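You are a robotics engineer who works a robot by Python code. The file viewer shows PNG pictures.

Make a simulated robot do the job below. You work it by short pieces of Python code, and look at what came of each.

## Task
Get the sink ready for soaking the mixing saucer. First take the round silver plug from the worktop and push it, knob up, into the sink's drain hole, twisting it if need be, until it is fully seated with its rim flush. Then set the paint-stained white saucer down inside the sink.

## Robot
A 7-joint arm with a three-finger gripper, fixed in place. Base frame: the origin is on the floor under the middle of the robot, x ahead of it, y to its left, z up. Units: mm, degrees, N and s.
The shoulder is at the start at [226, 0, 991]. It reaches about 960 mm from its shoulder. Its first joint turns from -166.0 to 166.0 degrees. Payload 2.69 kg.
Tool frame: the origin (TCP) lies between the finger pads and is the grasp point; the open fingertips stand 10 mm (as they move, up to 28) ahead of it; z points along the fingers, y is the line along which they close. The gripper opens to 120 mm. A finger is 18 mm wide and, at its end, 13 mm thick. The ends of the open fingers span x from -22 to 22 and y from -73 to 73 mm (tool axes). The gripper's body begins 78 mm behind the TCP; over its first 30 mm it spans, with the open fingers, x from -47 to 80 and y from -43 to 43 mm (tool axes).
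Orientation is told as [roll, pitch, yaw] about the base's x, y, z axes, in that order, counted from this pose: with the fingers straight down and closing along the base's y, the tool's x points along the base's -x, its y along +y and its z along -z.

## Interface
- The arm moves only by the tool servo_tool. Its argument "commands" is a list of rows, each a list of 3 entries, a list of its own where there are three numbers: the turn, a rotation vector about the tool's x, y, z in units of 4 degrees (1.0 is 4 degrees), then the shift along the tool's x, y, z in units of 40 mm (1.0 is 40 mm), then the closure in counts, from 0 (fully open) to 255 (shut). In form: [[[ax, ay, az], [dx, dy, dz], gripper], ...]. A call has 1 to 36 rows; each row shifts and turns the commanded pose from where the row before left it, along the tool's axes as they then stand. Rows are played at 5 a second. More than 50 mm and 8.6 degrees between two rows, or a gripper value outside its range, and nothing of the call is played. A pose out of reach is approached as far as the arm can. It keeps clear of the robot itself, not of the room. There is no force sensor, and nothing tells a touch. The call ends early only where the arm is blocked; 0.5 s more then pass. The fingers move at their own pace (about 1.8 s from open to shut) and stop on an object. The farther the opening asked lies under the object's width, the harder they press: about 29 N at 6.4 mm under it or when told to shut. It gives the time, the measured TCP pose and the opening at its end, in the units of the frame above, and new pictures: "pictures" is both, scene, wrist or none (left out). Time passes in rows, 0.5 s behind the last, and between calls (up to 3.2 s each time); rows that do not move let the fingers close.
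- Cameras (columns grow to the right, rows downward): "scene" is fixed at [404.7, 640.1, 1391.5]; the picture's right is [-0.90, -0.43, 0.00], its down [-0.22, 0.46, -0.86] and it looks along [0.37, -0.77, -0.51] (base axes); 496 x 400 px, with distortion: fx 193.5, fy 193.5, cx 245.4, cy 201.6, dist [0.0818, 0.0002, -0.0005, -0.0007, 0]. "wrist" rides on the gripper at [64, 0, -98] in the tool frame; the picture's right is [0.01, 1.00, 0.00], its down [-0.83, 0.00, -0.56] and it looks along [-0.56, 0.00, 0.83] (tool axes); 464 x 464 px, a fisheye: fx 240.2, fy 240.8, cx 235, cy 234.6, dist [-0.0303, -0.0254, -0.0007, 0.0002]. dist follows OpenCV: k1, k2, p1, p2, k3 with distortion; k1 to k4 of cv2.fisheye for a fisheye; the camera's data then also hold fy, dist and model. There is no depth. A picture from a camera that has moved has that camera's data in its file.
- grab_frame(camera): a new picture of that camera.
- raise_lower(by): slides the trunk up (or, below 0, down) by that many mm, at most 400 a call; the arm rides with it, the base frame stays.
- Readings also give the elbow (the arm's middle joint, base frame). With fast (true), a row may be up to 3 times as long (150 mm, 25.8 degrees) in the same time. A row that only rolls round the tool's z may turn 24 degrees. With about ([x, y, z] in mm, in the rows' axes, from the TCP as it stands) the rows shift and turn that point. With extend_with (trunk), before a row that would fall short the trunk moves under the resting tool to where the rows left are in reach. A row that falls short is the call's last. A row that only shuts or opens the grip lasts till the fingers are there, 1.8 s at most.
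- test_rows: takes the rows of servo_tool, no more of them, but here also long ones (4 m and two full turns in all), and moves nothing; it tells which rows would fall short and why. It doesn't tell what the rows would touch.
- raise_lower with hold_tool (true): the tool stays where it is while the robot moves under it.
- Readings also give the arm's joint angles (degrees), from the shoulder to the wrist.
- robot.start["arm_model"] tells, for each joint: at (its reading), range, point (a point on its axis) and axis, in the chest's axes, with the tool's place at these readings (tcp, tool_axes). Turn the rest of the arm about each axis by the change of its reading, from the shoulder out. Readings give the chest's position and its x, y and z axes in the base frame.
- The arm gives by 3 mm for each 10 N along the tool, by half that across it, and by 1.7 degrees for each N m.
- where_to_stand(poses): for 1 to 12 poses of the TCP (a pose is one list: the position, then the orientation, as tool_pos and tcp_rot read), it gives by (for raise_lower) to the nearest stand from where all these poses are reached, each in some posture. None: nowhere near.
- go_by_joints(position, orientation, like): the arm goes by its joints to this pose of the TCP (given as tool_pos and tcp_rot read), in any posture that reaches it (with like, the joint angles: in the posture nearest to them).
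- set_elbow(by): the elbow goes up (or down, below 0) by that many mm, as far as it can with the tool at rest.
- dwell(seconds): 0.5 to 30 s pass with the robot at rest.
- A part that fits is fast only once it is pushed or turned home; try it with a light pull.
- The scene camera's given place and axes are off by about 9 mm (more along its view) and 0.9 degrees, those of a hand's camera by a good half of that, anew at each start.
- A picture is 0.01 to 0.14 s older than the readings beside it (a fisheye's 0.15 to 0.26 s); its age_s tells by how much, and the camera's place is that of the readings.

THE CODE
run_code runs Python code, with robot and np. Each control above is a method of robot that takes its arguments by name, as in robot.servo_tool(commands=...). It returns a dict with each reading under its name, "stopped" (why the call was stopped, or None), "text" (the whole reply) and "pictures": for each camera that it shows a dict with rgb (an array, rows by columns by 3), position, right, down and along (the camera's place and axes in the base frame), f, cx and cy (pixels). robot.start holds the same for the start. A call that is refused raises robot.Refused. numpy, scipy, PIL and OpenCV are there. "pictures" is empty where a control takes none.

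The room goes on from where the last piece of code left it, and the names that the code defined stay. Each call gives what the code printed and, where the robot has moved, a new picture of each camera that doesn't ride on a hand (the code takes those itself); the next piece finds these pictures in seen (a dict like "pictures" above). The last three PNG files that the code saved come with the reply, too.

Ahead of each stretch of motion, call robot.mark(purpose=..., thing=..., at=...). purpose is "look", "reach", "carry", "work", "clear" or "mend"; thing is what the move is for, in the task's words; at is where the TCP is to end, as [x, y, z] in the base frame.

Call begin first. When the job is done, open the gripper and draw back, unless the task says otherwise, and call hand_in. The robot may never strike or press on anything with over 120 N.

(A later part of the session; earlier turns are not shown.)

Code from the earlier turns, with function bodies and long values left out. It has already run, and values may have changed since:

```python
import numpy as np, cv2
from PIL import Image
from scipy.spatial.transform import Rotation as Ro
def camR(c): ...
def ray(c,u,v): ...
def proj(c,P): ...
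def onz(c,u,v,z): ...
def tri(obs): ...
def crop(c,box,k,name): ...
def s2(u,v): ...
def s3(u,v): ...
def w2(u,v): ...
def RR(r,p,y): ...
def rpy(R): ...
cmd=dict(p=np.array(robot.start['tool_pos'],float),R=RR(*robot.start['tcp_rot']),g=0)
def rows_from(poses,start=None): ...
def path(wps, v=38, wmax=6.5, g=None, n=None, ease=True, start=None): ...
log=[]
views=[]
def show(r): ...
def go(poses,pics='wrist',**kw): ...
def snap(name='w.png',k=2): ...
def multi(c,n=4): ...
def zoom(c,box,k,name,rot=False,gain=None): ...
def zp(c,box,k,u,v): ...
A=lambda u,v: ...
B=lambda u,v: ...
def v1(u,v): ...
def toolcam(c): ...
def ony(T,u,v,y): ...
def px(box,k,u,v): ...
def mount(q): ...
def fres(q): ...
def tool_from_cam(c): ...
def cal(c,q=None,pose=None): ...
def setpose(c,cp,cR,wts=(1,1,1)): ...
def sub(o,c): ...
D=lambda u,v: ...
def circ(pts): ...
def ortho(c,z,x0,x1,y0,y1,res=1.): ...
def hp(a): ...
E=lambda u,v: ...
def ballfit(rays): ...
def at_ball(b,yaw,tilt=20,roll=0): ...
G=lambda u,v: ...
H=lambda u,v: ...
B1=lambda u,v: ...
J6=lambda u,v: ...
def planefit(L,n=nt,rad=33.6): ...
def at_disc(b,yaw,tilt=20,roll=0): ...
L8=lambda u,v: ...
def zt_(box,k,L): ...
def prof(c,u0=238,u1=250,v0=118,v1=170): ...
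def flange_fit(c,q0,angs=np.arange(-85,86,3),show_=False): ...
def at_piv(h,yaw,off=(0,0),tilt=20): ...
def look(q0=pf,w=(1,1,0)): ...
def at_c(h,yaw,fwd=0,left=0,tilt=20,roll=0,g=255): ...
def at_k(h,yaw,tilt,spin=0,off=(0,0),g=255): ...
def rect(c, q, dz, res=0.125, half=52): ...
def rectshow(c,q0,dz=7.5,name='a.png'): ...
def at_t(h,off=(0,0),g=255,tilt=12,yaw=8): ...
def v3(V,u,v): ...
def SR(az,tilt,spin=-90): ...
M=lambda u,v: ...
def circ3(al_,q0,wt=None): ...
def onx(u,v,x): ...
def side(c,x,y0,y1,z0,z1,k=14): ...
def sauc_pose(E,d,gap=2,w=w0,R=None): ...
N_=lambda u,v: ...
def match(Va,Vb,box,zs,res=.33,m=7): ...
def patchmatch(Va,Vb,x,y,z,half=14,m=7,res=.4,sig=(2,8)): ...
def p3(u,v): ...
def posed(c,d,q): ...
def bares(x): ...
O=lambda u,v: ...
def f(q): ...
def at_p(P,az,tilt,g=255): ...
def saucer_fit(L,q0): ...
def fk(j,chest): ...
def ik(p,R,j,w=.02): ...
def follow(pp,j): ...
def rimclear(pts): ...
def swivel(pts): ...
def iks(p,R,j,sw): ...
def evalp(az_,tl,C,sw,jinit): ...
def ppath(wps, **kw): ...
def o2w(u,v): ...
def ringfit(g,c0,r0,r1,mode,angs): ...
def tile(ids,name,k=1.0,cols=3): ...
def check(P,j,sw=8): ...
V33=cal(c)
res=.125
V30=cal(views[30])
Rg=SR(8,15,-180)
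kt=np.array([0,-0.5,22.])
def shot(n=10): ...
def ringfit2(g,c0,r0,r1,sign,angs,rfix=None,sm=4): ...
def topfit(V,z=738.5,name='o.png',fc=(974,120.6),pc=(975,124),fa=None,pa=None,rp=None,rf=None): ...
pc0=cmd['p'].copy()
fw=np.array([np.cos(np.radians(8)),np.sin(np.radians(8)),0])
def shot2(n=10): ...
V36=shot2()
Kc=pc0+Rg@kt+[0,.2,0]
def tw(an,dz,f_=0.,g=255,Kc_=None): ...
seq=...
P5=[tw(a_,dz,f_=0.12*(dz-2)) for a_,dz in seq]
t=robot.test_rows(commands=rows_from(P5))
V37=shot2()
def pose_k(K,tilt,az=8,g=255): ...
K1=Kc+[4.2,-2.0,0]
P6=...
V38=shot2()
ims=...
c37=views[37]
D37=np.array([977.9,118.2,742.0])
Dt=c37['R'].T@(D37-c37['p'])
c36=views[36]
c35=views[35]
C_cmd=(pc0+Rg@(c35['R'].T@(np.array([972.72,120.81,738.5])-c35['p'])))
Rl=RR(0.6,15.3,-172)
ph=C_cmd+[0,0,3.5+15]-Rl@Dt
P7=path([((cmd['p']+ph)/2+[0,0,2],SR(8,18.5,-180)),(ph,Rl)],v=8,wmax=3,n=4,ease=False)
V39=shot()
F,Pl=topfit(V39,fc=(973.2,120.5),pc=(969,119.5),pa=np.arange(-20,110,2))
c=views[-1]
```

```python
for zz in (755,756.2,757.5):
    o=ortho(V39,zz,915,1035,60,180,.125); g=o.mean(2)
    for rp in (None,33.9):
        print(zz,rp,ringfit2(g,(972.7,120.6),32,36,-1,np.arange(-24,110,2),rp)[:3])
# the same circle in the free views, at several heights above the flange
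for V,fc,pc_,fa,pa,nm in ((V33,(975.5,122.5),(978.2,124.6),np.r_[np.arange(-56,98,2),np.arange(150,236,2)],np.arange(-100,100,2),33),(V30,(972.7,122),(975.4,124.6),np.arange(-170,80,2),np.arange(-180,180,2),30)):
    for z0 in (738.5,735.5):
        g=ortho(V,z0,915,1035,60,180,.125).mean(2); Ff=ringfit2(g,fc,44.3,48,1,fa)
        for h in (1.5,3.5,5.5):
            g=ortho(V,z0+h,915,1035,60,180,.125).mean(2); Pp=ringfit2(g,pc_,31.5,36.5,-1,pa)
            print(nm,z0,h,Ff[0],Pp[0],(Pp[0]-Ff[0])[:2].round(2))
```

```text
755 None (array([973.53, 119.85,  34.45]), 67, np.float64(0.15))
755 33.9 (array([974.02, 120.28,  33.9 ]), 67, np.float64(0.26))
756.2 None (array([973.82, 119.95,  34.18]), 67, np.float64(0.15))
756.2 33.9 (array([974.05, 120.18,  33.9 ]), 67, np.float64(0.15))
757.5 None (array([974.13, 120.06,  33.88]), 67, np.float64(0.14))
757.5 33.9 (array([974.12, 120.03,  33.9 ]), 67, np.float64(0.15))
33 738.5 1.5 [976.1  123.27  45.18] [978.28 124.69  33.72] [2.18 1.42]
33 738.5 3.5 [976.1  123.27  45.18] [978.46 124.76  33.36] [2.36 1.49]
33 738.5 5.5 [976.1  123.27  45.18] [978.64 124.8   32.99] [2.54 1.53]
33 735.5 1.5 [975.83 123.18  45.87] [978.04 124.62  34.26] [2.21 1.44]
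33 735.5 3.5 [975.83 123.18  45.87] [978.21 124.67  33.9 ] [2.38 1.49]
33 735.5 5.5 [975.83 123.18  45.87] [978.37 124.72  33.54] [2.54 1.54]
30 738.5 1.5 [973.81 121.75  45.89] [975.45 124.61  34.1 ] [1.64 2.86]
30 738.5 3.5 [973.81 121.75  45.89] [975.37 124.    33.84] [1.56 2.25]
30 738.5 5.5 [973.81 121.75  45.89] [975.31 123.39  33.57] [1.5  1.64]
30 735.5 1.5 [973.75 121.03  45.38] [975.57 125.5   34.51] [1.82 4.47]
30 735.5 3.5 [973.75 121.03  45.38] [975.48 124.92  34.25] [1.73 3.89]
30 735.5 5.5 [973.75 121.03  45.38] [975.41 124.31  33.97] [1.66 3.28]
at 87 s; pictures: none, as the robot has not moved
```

```python
pa0=cmd['p']+[-1.2,-.7,0]
dzs=[1.5,5,9,12,14.5,17.5,21.5,25.5,29,31,31,31]
P8=[(pa0+[0,0,-d_]+fw*max(0,d_-14.3)/.29*.05,Rl,255) for d_ in dzs]
robot.mark(purpose='work',thing='round silver plug',at=[float(v) for v in pa0+[0,0,-16]])
r=go(P8)
V40=shot2()
def meas(V,name='o.png'):
    F,Pl=topfit(V,fc=(973,120),pc=(972.5,119.8),pa=np.arange(-24,110,2),name=name)
    cz=V['position']; sc_=46.0/F[0][2]; zf=cz[2]-(cz[2]-738.5)*sc_
    Fc=cz[:2]+(F[0][:2]-cz[:2])*sc_
    g=ortho(V,zf+4,915,1035,60,180,.125).mean(2); Pp=ringfit2(g,Fc,31.5,36.5,-1,np.arange(-24,110,2),33.9); Pq=ringfit2(g,Fc,31.5,36.5,-1,np.arange(-24,110,2))
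    print('cam height over flange',round(cz[2]-zf,2),'offset (r fixed)',(Pp[0][:2]-Fc).round(2),'free',(Pq[0][:2]-Fc).round(2),Pq[0][2])
meas(V36,'o2.png'); meas(V40)
zoom(views[-1],(155,105,325,275),6,'z.png',gain=(20,200))
```

```text
{'stopped': None, 'clock': 89.1, 'tool_pos': [969.6, 119.8, 779.6], 'tcp_rot': [1.3, 15.0, -172.1], 'grip_width': 19.9, 'joint angles': [-30.2, 80.7, 72.0, 43.4, 113.1, 81.0, -18.7], 'elbow': [550.1, 152.4, 982.4], 'chest position': [123.7, 0.3, 1028.8]}
cmd [971.5 119.6 763.6] [   0.6   15.3 -172. ] err [-1.9  0.2 16. ]
view 40
from cam [969.7 119.9 779.2] [   1.06   14.98 -172.16] -> used [969.6 119.8 779.4] [   1.18   14.99 -172.13]
flange (array([973.96, 118.75,  45.56]), 97, np.float64(0.19)) plug (array([972.61, 118.52,  34.24]), 67, np.float64(0.34)) off [-1.35 -0.23]
cam height over flange 155.46 offset (r fixed) [-0.56 -0.01] free [-0.56 -0.02] 33.91
flange (array([973.79, 119.95,  45.9 ]), 97, np.float64(0.3)) plug (array([972.99, 119.77,  34.46]), 67, np.float64(0.43)) off [-0.8  -0.18]
cam height over flange 153.62 offset (r fixed) [-0.09  0.06] free [-0.16  0.  ] 33.98
at 89 s; pictures: scene, o2.png, o.png, z.png
```

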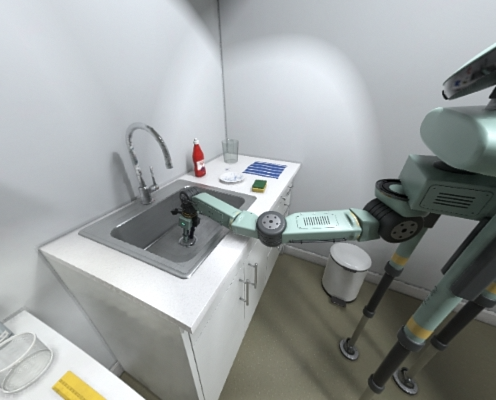

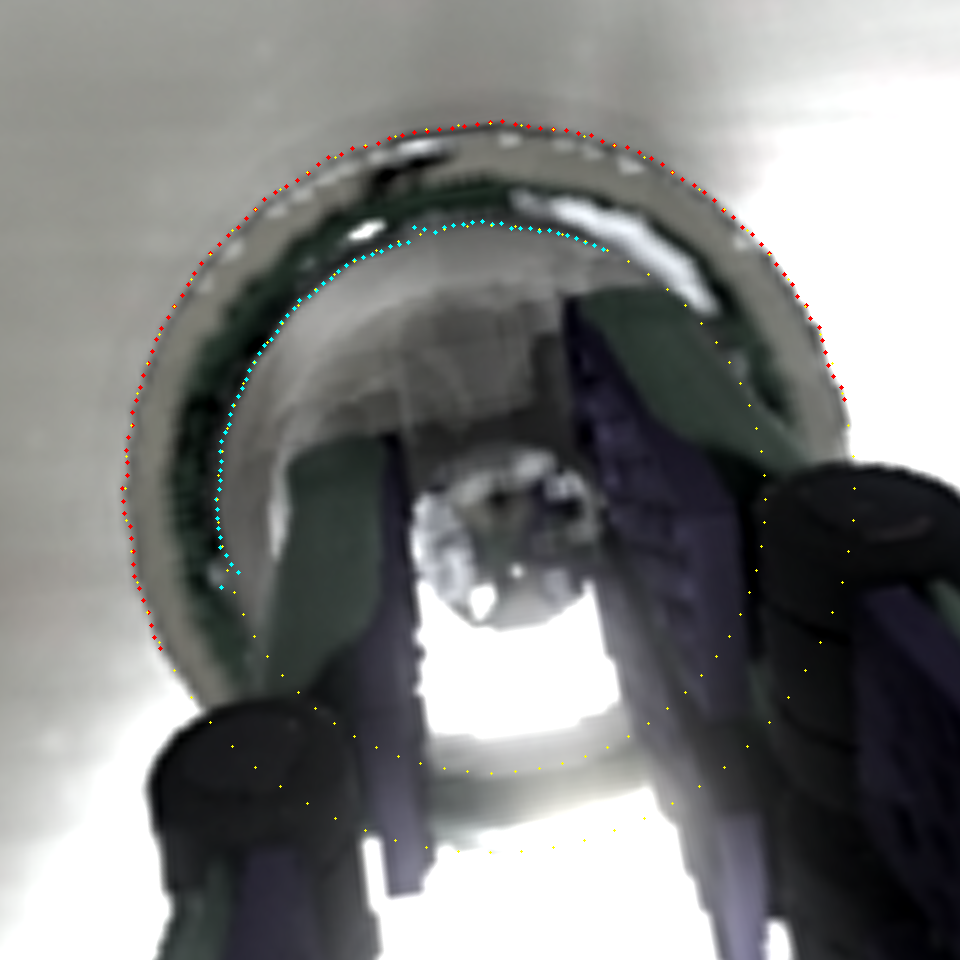

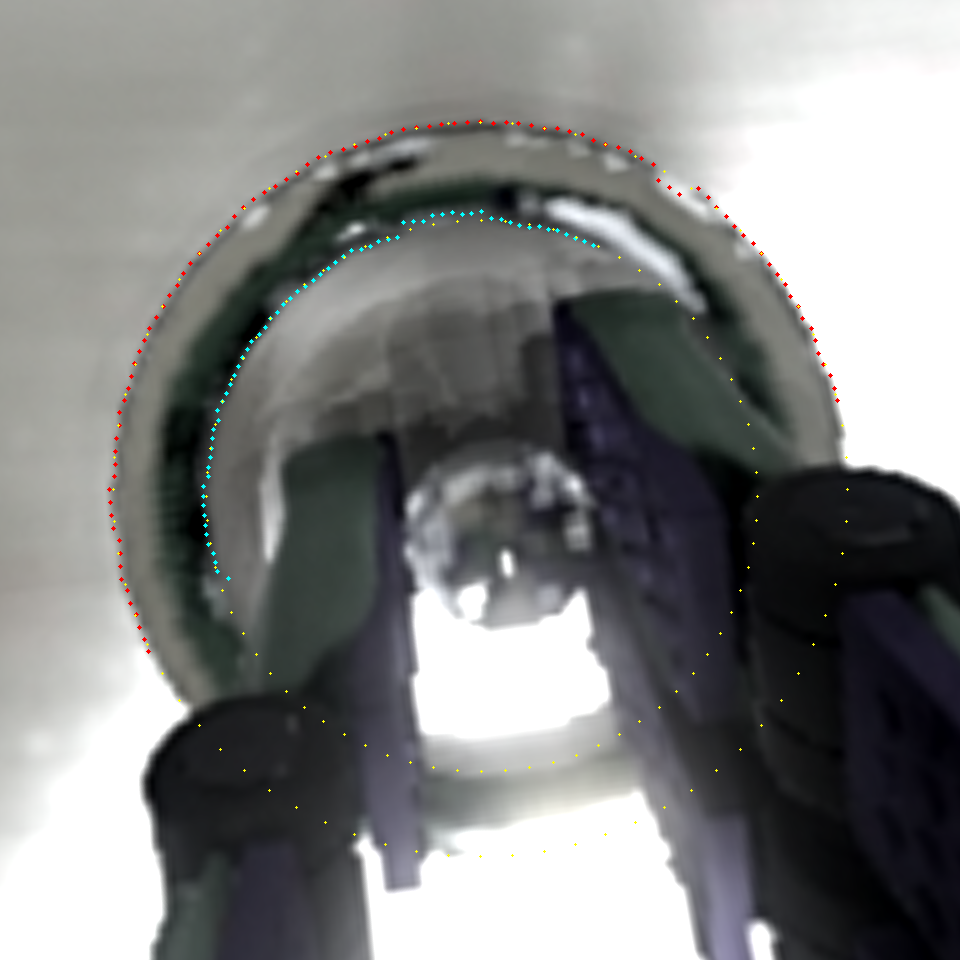

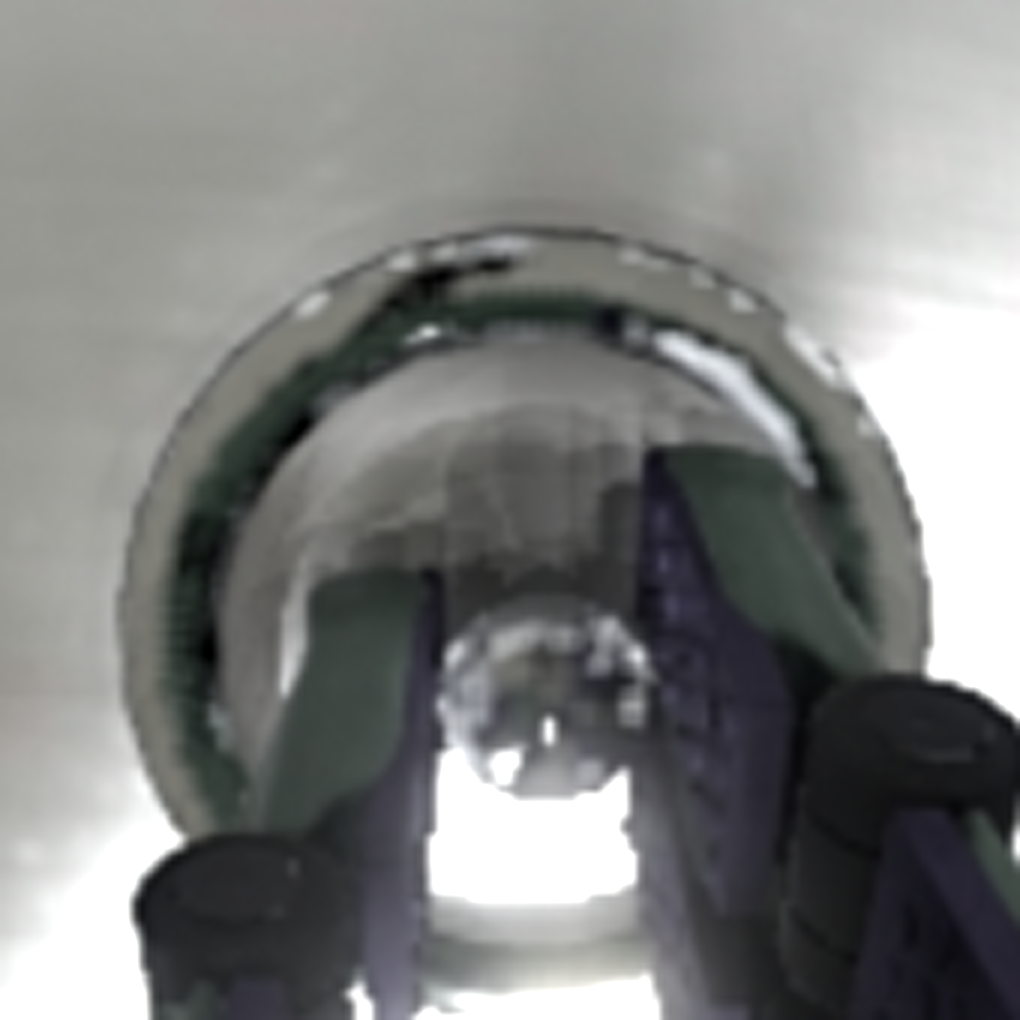

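```python
dzs=[26,21,17,14.3,12.5,11.3,11.3]
P9=[(pa0+[0,0,-d_]+fw*max(0,d_-14.3)/.29*.05,Rl,255) for d_ in dzs]
robot.mark(purpose='work',thing='round silver plug',at=[float(v) for v in P9[-1][0]])
r=go(P9)
V41=shot2()
meas(V41)
for zz in (742.5,744,745.5,747):
    g=ortho(V41,zz,915,1035,60,180,.125).mean(2); print(zz,ringfit2(g,(973.3,119.8),31.5,36.5,-1,np.arange(-24,110,2))[:3])
ims=[np.clip((cv2.resize(views[i]['avg'][125:285,165:325].astype(np.float32),None,fx=4,fy=4,interpolation=cv2.INTER_CUBIC)-20)*1.4,0,255).astype(np.uint8) for i in (40,41)]
Image.fromarray(np.hstack(ims)).save('z.png')
```

```text
{'stopped': None, 'clock': 90.6, 'tool_pos': [969.7, 118.5, 782.9], 'tcp_rot': [0.5, 15.3, -172.2], 'grip_width': 19.9, 'joint angles': [-31.1, 81.0, 72.5, 45.7, 113.5, 81.4, -20.2], 'elbow': [548.1, 156.1, 983.6], 'chest position': [126.2, 0.3, 1028.4]}
cmd [968.7 119.2 783.3] [   0.6   15.3 -172. ] err [ 1.  -0.7 -0.4]
view 41
from cam [970.5 117.6 782. ] [   0.54   15.3  -172.07] -> used [970.1 118.  782.4] [   0.52   15.3  -172.14]
flange (array([973.48, 119.48,  46.37]), 97, np.float64(0.52)) plug (array([972.75, 118.11,  35.3 ]), 67, np.float64(0.14)) off [-0.73 -1.37]
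cam height over flange 155.4 offset (r fixed) [ 0.43 -0.82] free [ 0.11 -1.08] 34.23
742.5 (array([973.68, 118.42,  34.43]), 67, np.float64(0.16))
744 (array([973.95, 118.52,  34.17]), 67, np.float64(0.32))
745.5 (array([974.33, 118.65,  33.83]), 67, np.float64(0.52))
747 (array([974.79, 118.81,  33.41]), 67, np.float64(0.75))
at 91 s; pictures: scene, w.png, o.png, z.png
```

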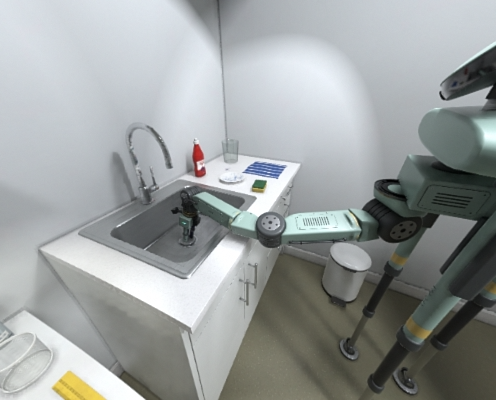

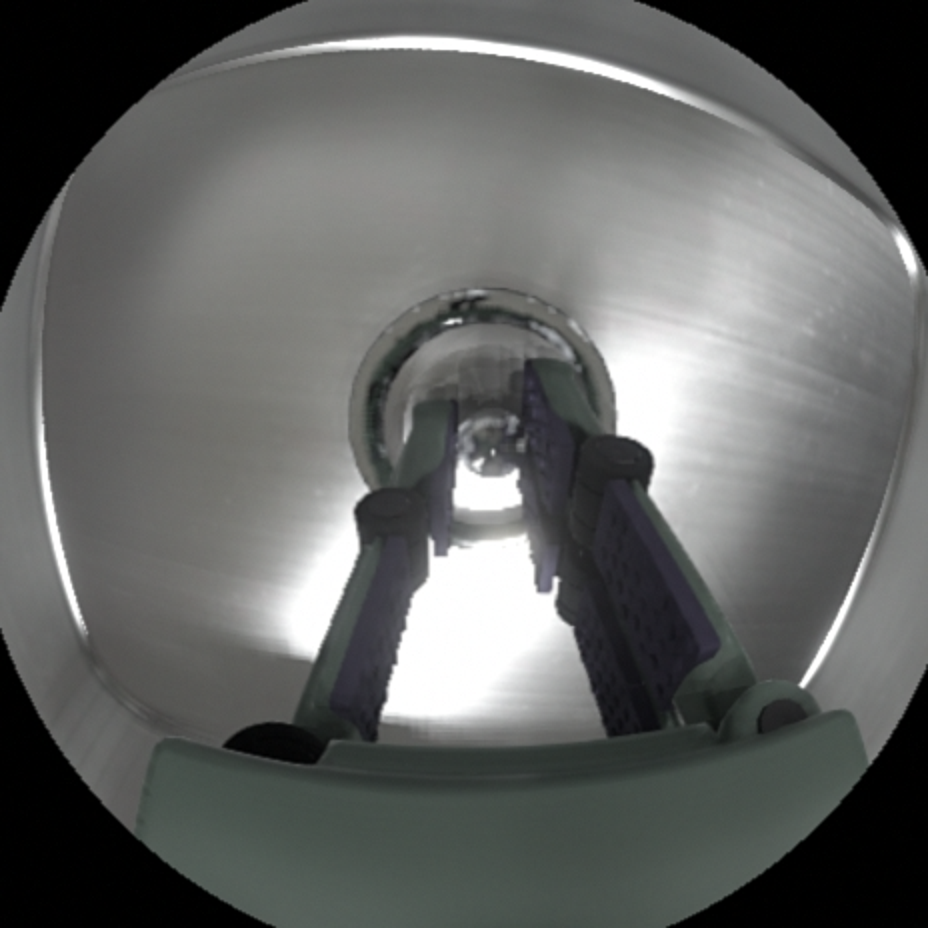

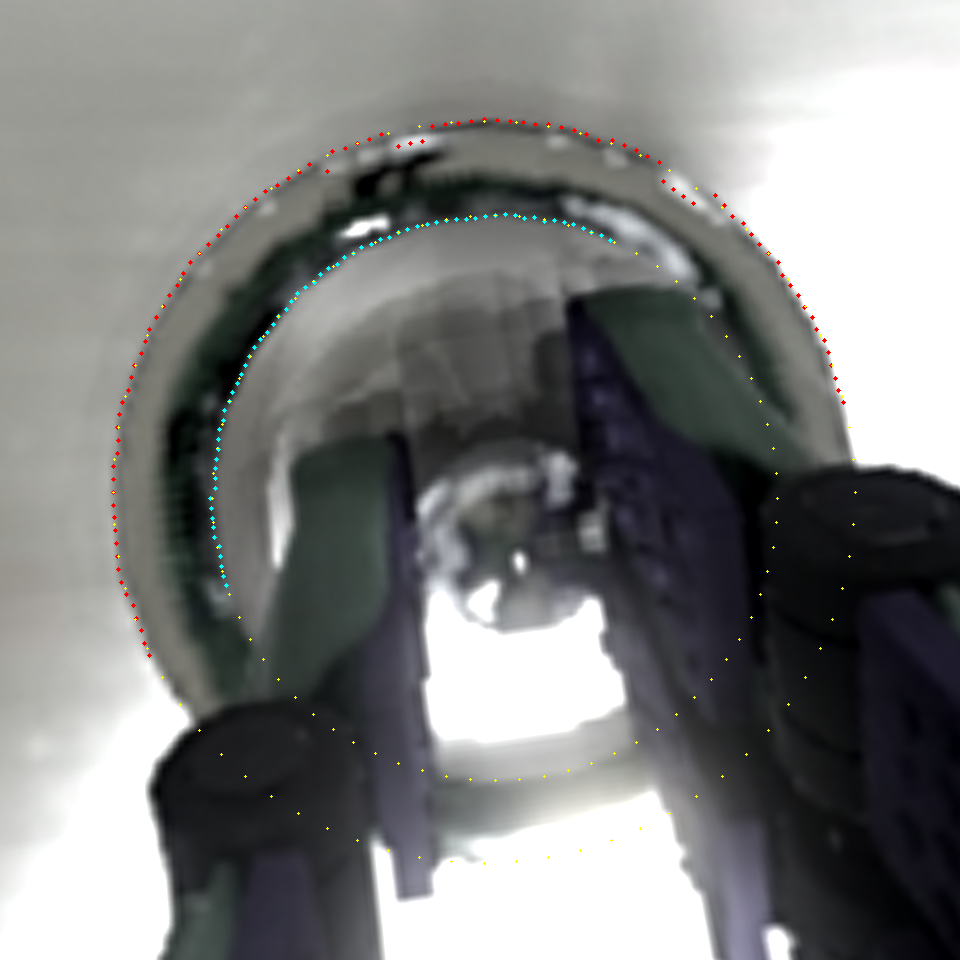

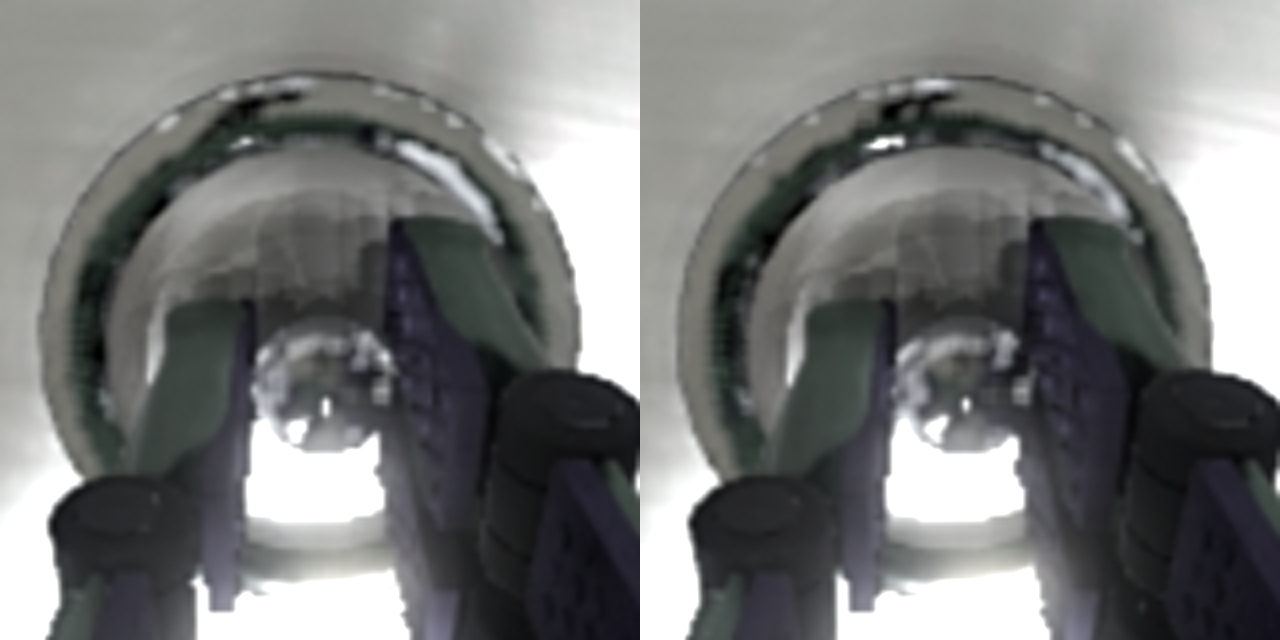

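```python
c=views[39]; print('Dt39',c['R'].T@(np.array([974.05,120.1,757.])-c['p']))
c=views[41]; print('Dt41',c['R'].T@(np.array([974.2,118.6,745.])-c['p']))
# axis of the twist: the vertical through the knob, which the fingers centre at tool x=y=0
Kax=cmd['p']+Rl@np.array([0,0,20.5]); print('Kax',Kax)
Kax0=Kax+[-.4,.9,0]   # knob when the plug is centred, 3 mm above contact
def twp(az,dz=0,off=(0,0),N=0):
    Rz=Ro.from_euler('z',az-8,degrees=True).as_matrix(); R=Rz@Rl
    return (Kax0+[off[0],off[1],-dz-0.29*N]+Rz@fw*.05*N-R@np.array([0,0,20.5]),R,255)
P10=[twp(a_,-1) for a_ in (11,17,24.5,32,39.5,47,53,57)]
full=P10+[twp(a_,3,N=20) for a_ in np.arange(57,-43,-7.1)]
t=robot.test_rows(commands=rows_from(full)); print(t['text'])
check(full[::4]+full[-1:],np.array(log[-1]['joint angles']),-10)
```

```text
Dt39 [-5.5652297  -0.40381179 36.38054076]
Dt41 [-5.88153179 -0.33883793 37.19602457]
Kax [974.04807278 119.72998216 763.53098091]
every row is in reach
[968. 120. 784.] j [-32.  85.  81.  46. 106.  78. -25.] rim 86 tap 74 lowest [948. 153. 751.]
[969. 117. 784.] j [-27.  85.  81.  41. 112.  83. -54.] rim 88 tap 73 lowest [935. 137. 751.]
[971. 117. 775.] j [-20.  85.  81.  31. 114.  84. -67.] rim 85 tap 80 lowest [933. 126. 741.]
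[970. 119. 775.] j [-29.  84.  81.  44. 110.  80. -43.] rim 80 tap 81 lowest [940. 144. 741.]
[969. 121. 775.] j [-32.  84.  82.  45. 103.  77. -12.] rim 80 tap 82 lowest [955. 157. 741.]
[970. 123. 775.] j [-30.  85.  81.  35.  93.  77.  24.] rim 83 tap 82 lowest [975. 162. 741.]
[971. 124. 775.] j [-24.  86.  81.  21.  89.  80.  47.] rim 88 tap 82 lowest [985. 160. 741.]
at 91 s; pictures: scene
```

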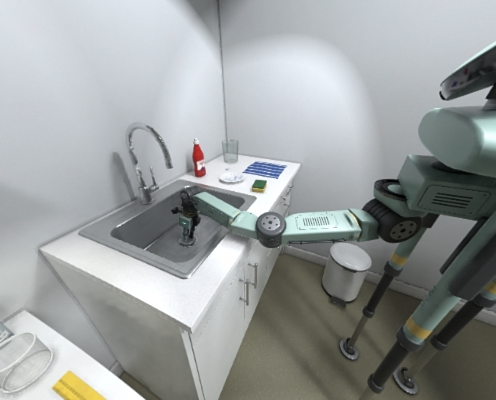

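```python
robot.mark(purpose='work',thing='round silver plug',at=[float(v) for v in P10[-1][0]])
r=go(P10)
def meas2(V,az,h=4,name='o.png',fc=(973,120),pc=None):
    fa=np.arange(-76,118,2)+az-8; pa=np.arange(-24,110,2)+az-8
    g=ortho(V,738.5,915,1035,60,180,.125).mean(2)
    best=None
    for dx in (-2,0,2):
        for dy in (-2,0,2):
            try: f_=ringfit2(g,(fc[0]+dx,fc[1]+dy),44.3,47.7,1,fa)
            except Exception: continue
            sc_=f_[2]+abs(f_[0][2]-46)*.3+(len(fa)-f_[1])*.02
            if best is None or sc_<best[0]: best=(sc_,f_)
    F=best[1]; cz=V['position']; sc_=46.0/F[0][2]; zf=cz[2]-(cz[2]-738.5)*sc_; Fc=cz[:2]+(F[0][:2]-cz[:2])*sc_
    c=views[-1]; D=c['p']+c['R']@np.array([-5.7,-.35,36.8])
    o=ortho(V,D[2],915,1035,60,180,.125); g=o.mean(2); Pp=ringfit2(g,D[:2],32.3,35.5,-1,pa,33.9)
    print('flange',F[:3],'cam over flange',round(cz[2]-zf,2),'rim over flange',round(D[2]-zf,2),'| offset model',(D[:2]-Fc).round(2),'fit',(Pp[0][:2]-Fc).round(2),Pp[1:3])
    im=np.clip((o-30)*1.6,0,255).astype(np.uint8).copy(); k_=(cz[2]-D[2])/(cz[2]-738.5)
    for p_ in F[3]:
        p_=cz[:2]+(p_-cz[:2])*k_; cv2.circle(im,(int((180-p_[1])/res),int((1035-p_[0])/res)),2,(255,0,0),-1)
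    for p_ in Pp[3]: cv2.circle(im,(int((180-p_[1])/res),int((1035-p_[0])/res)),2,(0,255,255),-1)
    Image.fromarray(im).save(name); return D[:2]-Fc,Pp[0][:2]-Fc
V42=shot2(); m42=meas2(V42,57)
```

```text
{'stopped': None, 'clock': 92.6, 'tool_pos': [971.2, 116.3, 783.8], 'tcp_rot': [0.4, 15.1, -123.2], 'grip_width': 19.9, 'joint angles': [-20.1, 84.2, 74.1, 30.9, 120.2, 86.4, -66.3], 'elbow': [574.6, 92.9, 1001.4], 'chest position': [126.2, 0.3, 1028.5]}
cmd [970.5 116.2 784.3] [   0.6   15.3 -123. ] err [ 0.7  0.1 -0.5]
view 42
from cam [971.1 115.8 784. ] [   0.44   15.1  -123.13] -> used [971.1 116.1 783.9] [   0.42   15.1  -123.17]
flange (array([973.32, 119.94,  46.19]), 97, np.float64(0.37)) cam over flange 157.33 rim over flange 7.73 | offset model [-0.08 -0.56] fit [ 0.35 -0.57] (67, np.float64(0.23))
at 93 s; pictures: scene, w.png, o.png
```

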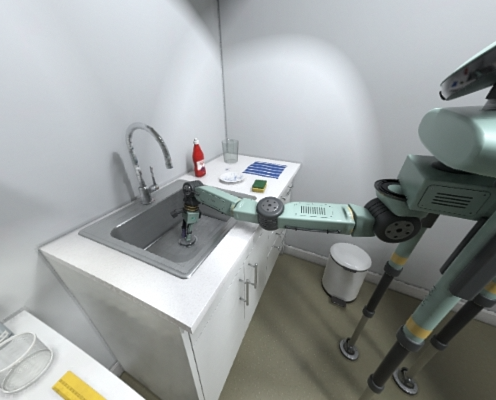

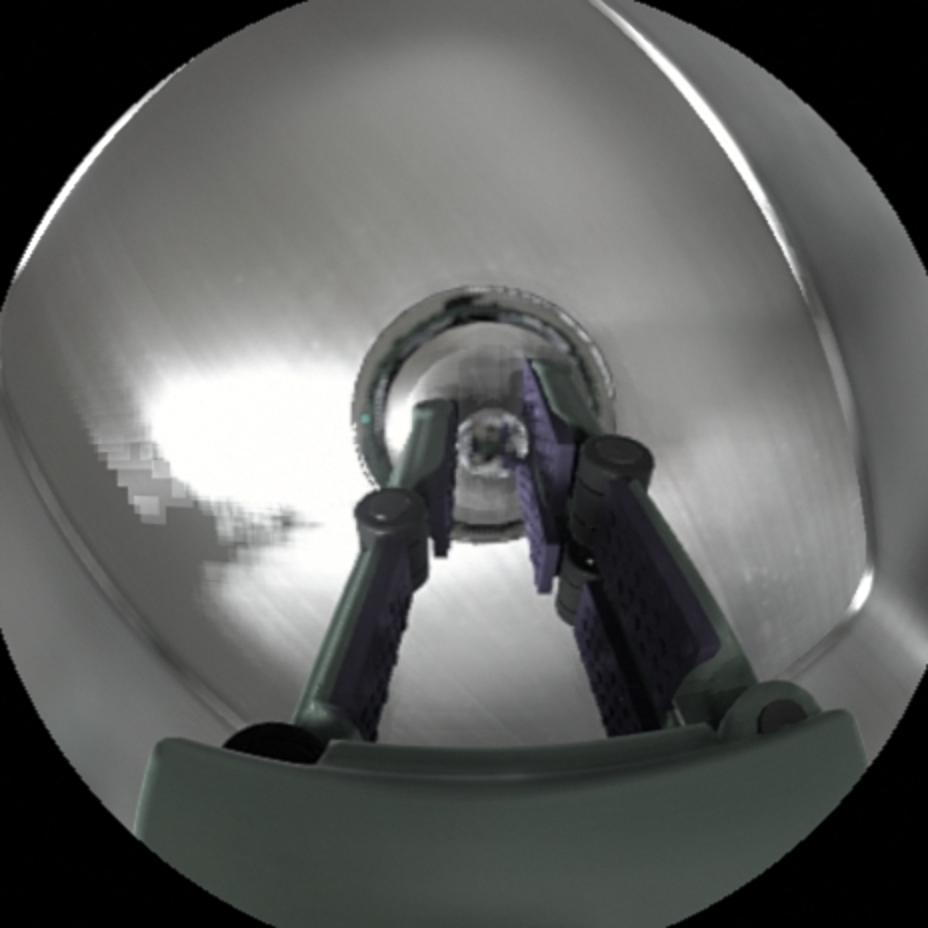

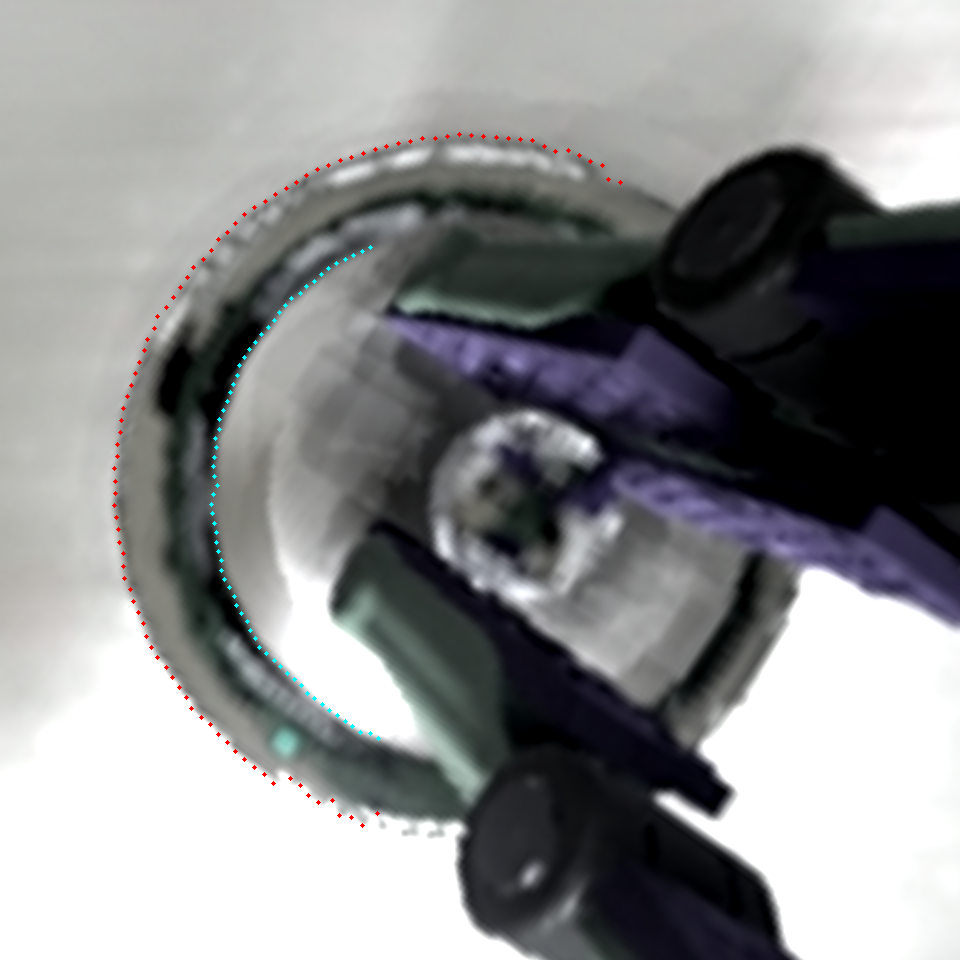

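```python
def offz(a_): return np.array([-.15,.55])*max(0,(a_-8)/49)
P11=[twp(57,1.5,offz(57)),twp(57,3,offz(57),4),twp(57,3,offz(57),12),twp(55,3,offz(55),18)]+[twp(a_,3,offz(a_),18) for a_ in (50,44,38,32,26,20,14,8)]
robot.mark(purpose='work',thing='round silver plug',at=[float(v) for v in P11[-1][0]+[0,0,5]])
r=go(P11)
V43=shot2(); m43=meas2(V43,8)
```

```text
{'stopped': None, 'clock': 95.4, 'tool_pos': [968.9, 118.5, 779.6], 'tcp_rot': [0.9, 15.1, -171.6], 'grip_width': 19.9, 'joint angles': [-30.9, 81.4, 73.8, 44.8, 112.0, 80.6, -20.2], 'elbow': [547.0, 151.9, 980.4], 'chest position': [125.8, -1.0, 1028.7]}
cmd [969.2 120.2 775.1] [   0.6   15.3 -172. ] err [-0.3 -1.7  4.5]
view 43
from cam [969.9 119.5 779.7] [   0.96   15.06 -171.68] -> used [969.4 119.  779.7] [   0.93   15.08 -171.64]
flange (array([971.86, 123.17,  45.96]), 96, np.float64(0.27)) cam over flange 153.8 rim over flange 4.28 | offset model [ 1.62 -3.84] fit [ 1.26 -2.87] (67, np.float64(0.5))
at 95 s; pictures: scene, w.png, o.png
```

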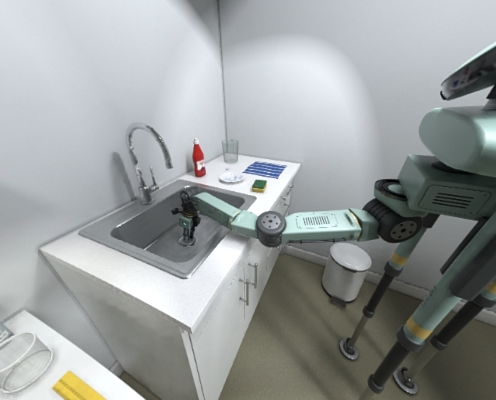

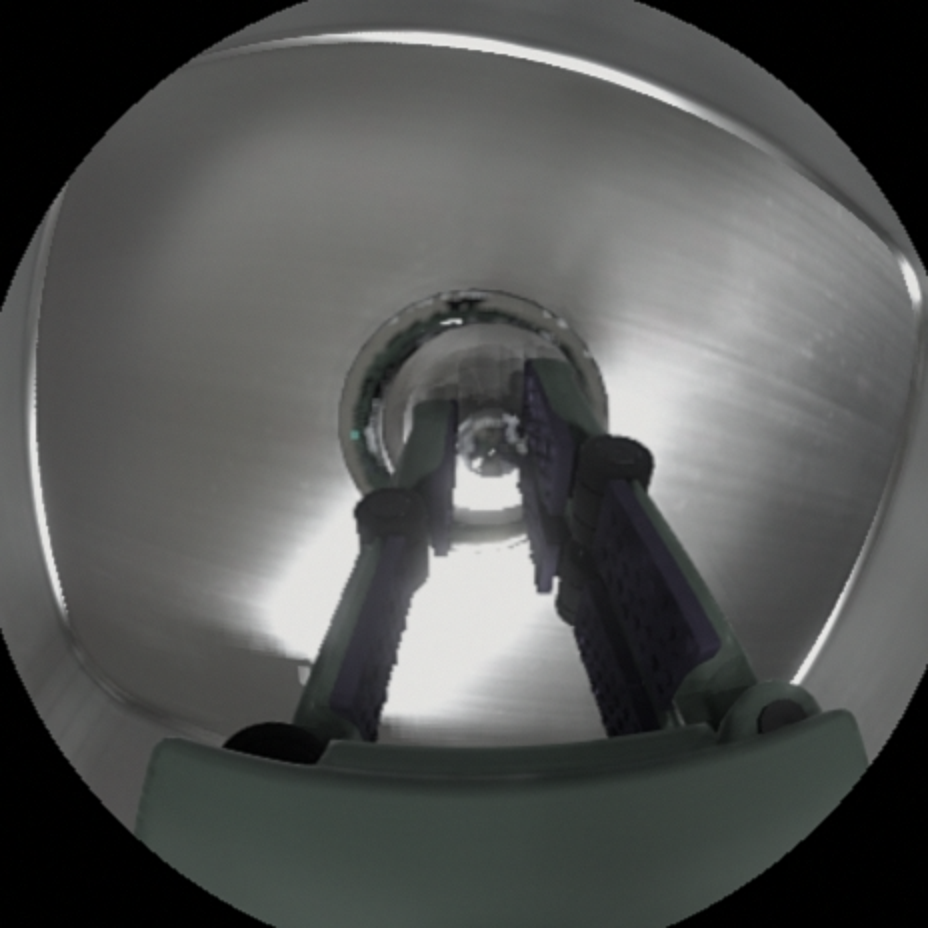

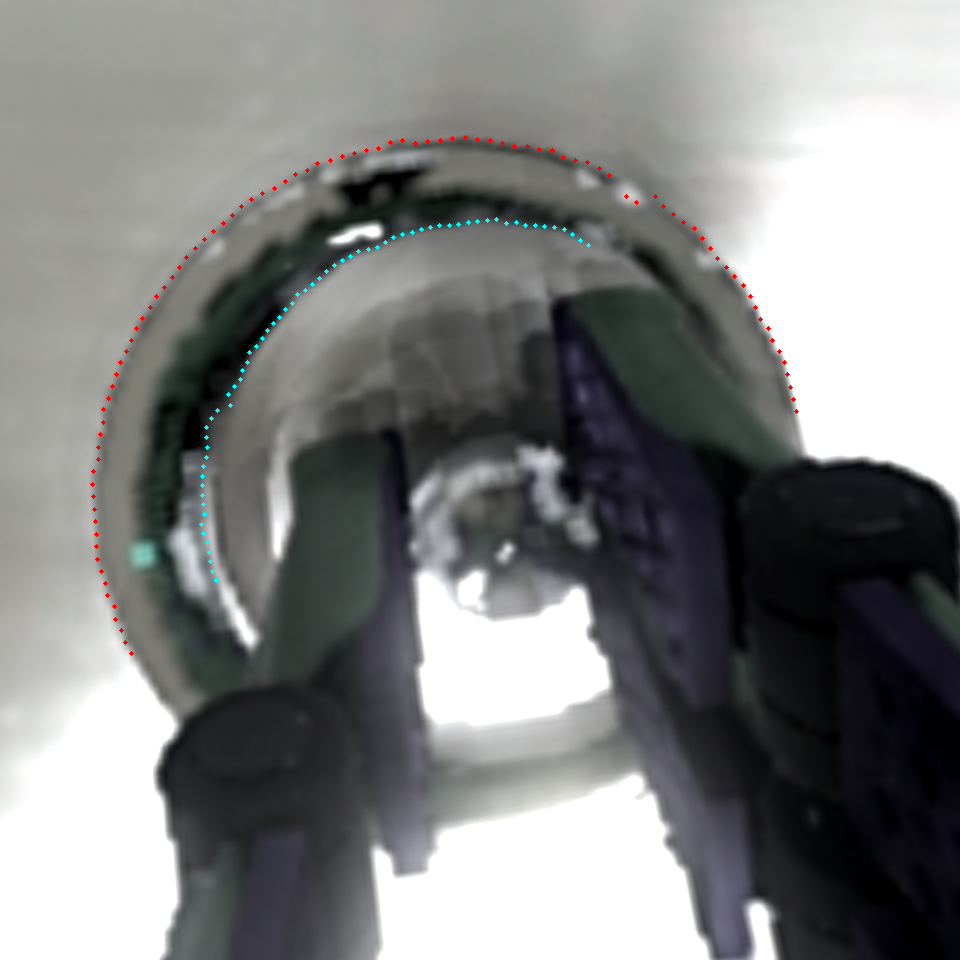

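```python
o2=np.array([-1.2,3.2])
P12=[twp(6,3,o2*.6,16),twp(2,3,o2,16)]+[twp(a_,3,o2,16) for a_ in (-3,-9,-15,-21,-27,-33,-38,-41)]
robot.mark(purpose='work',thing='round silver plug',at=[float(v) for v in P12[-1][0]+[0,0,5]])
r=go(P12)
V44=shot2(); m44=meas2(V44,-41,fc=(973,121.5))
```

```text
{'stopped': None, 'clock': 97.8, 'tool_pos': [967.6, 124.5, 779.5], 'tcp_rot': [0.8, 15.2, 139.0], 'grip_width': 19.9, 'joint angles': [-25.0, 83.9, 70.1, 24.5, 99.6, 82.1, 43.7], 'elbow': [566.3, 123.9, 999.8], 'chest position': [125.7, -1.1, 1028.7]}
cmd [969.1 127.  775.7] [  0.6  15.3 139. ] err [-1.5 -2.5  3.8]
view 44
from cam [968.2 124.3 780.5] [  0.85  15.24 138.93] -> used [967.9 124.4 780. ] [  0.82  15.22 138.97]
flange (array([973.24, 119.82,  46.22]), 97, np.float64(0.17)) cam over flange 153.39 rim over flange 3.76 | offset model [-2.46  1.77] fit [-2.75  1.21] (65, np.float64(0.34))
at 98 s; pictures: scene, w.png, o.png
```

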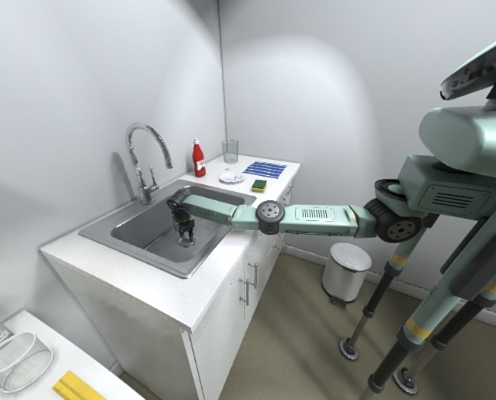

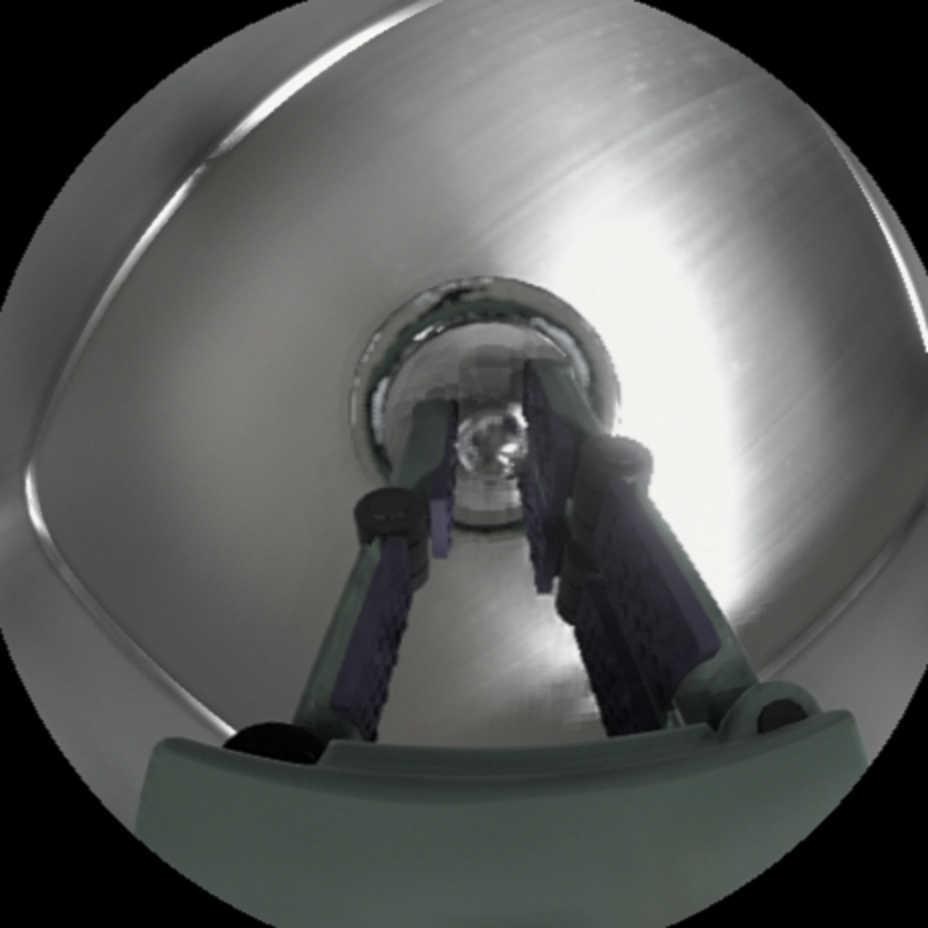

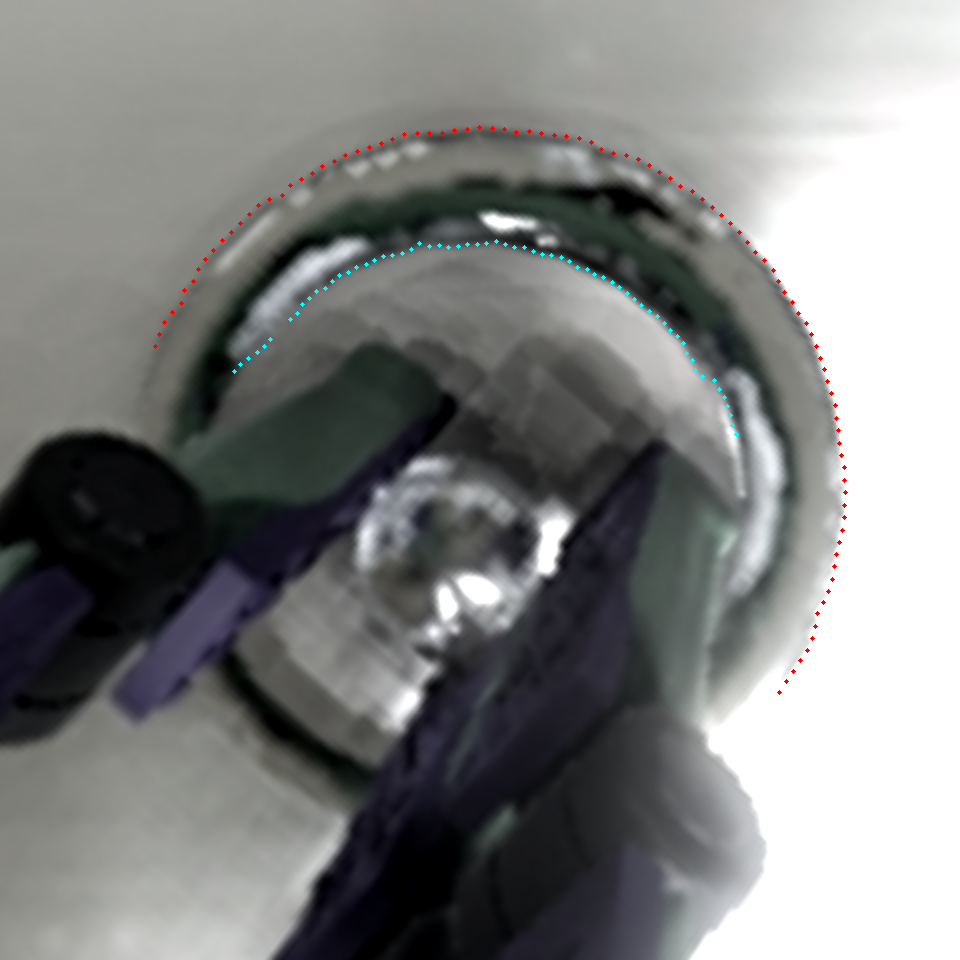

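```python
o3=np.array([.5,-1.0])
P13=[twp(-41,3,o2*.5,6),twp(-41,2,o3*.3),twp(-41,1,o3)]
robot.mark(purpose='work',thing='round silver plug',at=[float(v) for v in P13[-1][0]])
r=go(P13)
V45=shot2(); m45=meas2(V45,-41,fc=(973,120.5))
```

```text
{'stopped': None, 'clock': 98.7, 'tool_pos': [969.8, 124.0, 780.9], 'tcp_rot': [0.6, 15.3, 138.8], 'grip_width': 19.9, 'joint angles': [-24.9, 84.0, 70.1, 24.6, 99.7, 81.9, 43.6], 'elbow': [566.6, 124.0, 1003.5], 'chest position': [125.7, 0.7, 1028.3]}
cmd [970.2 123.3 782.3] [  0.6  15.3 139. ] err [-0.4  0.7 -1.4]
view 45
from cam [971.  122.  780.1] [  0.63  15.25 138.83] -> used [970.4 123.  780.5] [  0.62  15.28 138.82]
flange (array([974.08, 120.53,  46.23]), 97, np.float64(0.27)) cam over flange 153.91 rim over flange 4.22 | offset model [-0.7  -0.26] fit [-0.76 -0.25] (66, np.float64(0.48))
at 99 s; pictures: scene, w.png, o.png
```

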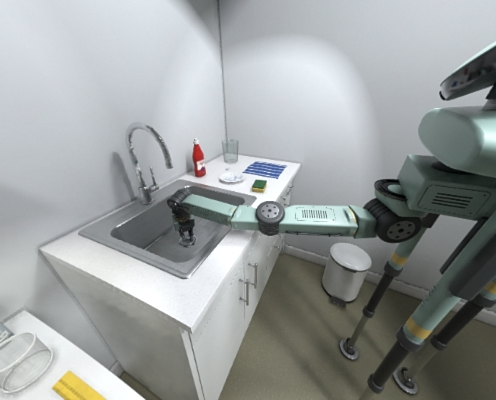

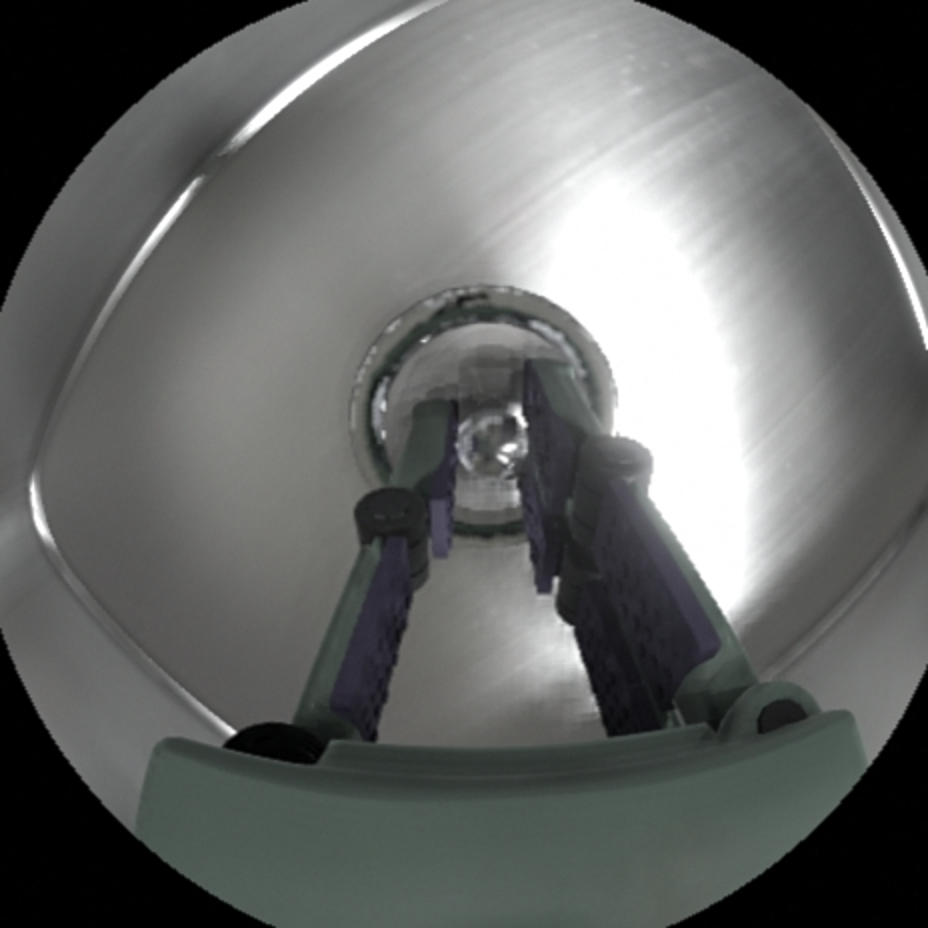

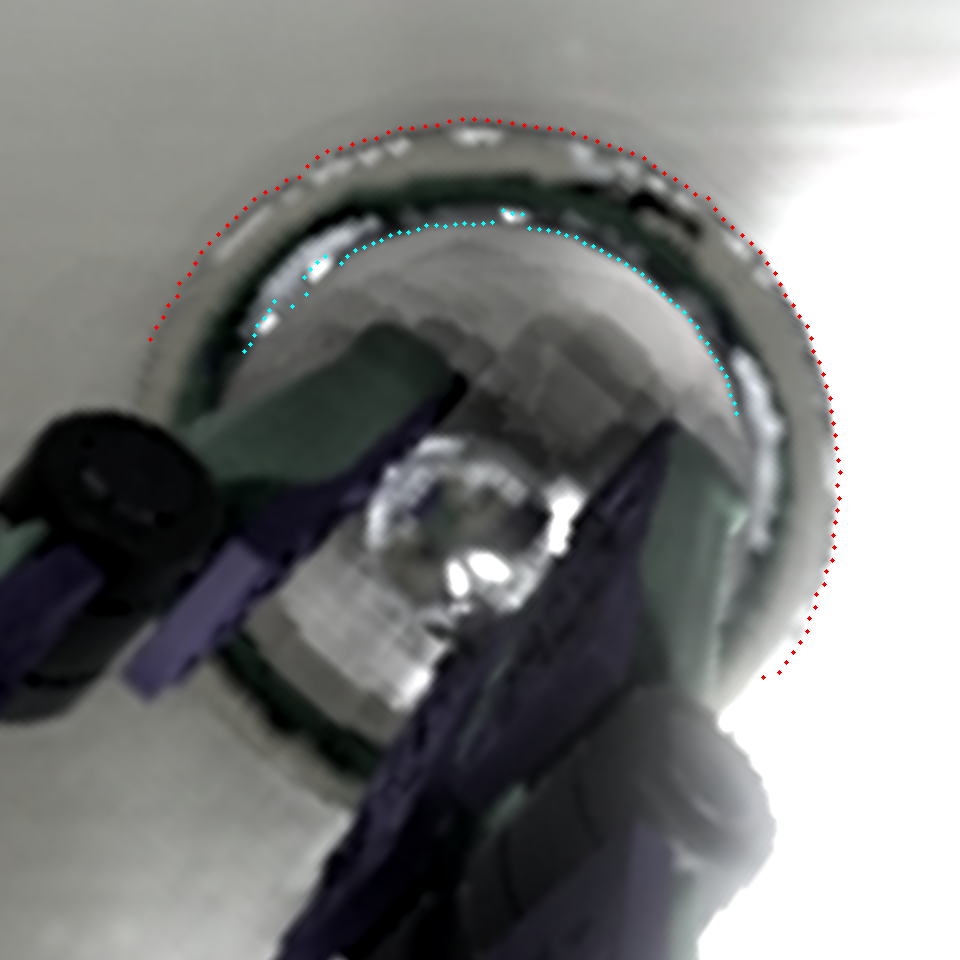

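```python
o4=o3+[.7,.25]
P14=[twp(-41,0,o4),twp(-41,-1.2,o4)]
r=go(P14)
V46=shot2(); m46=meas2(V46,-41,fc=(973.5,120.5))
```

```text
{'stopped': None, 'clock': 99.2, 'tool_pos': [969.9, 124.0, 782.2], 'tcp_rot': [0.5, 15.3, 138.9], 'grip_width': 19.9, 'joint angles': [-24.9, 84.2, 70.1, 24.7, 99.6, 82.0, 43.5], 'elbow': [566.2, 119.9, 1005.3], 'chest position': [125.7, 0.7, 1028.4]}
cmd [970.9 123.6 784.5] [  0.6  15.3 139. ] err [-1.   0.4 -2.3]
view 46
from cam [971.8 121.8 783.4] [  0.54  15.36 138.91] -> used [970.8 122.9 782.8] [  0.52  15.33 138.9 ]
flange (array([973.6 , 120.6 ,  46.32]), 97, np.float64(0.46)) cam over flange 155.97 rim over flange 6.23 | offset model [ 0.2  -0.33] fit [ 0.19 -0.27] (67, np.float64(0.39))
at 99 s; pictures: scene, w.png, o.png
```

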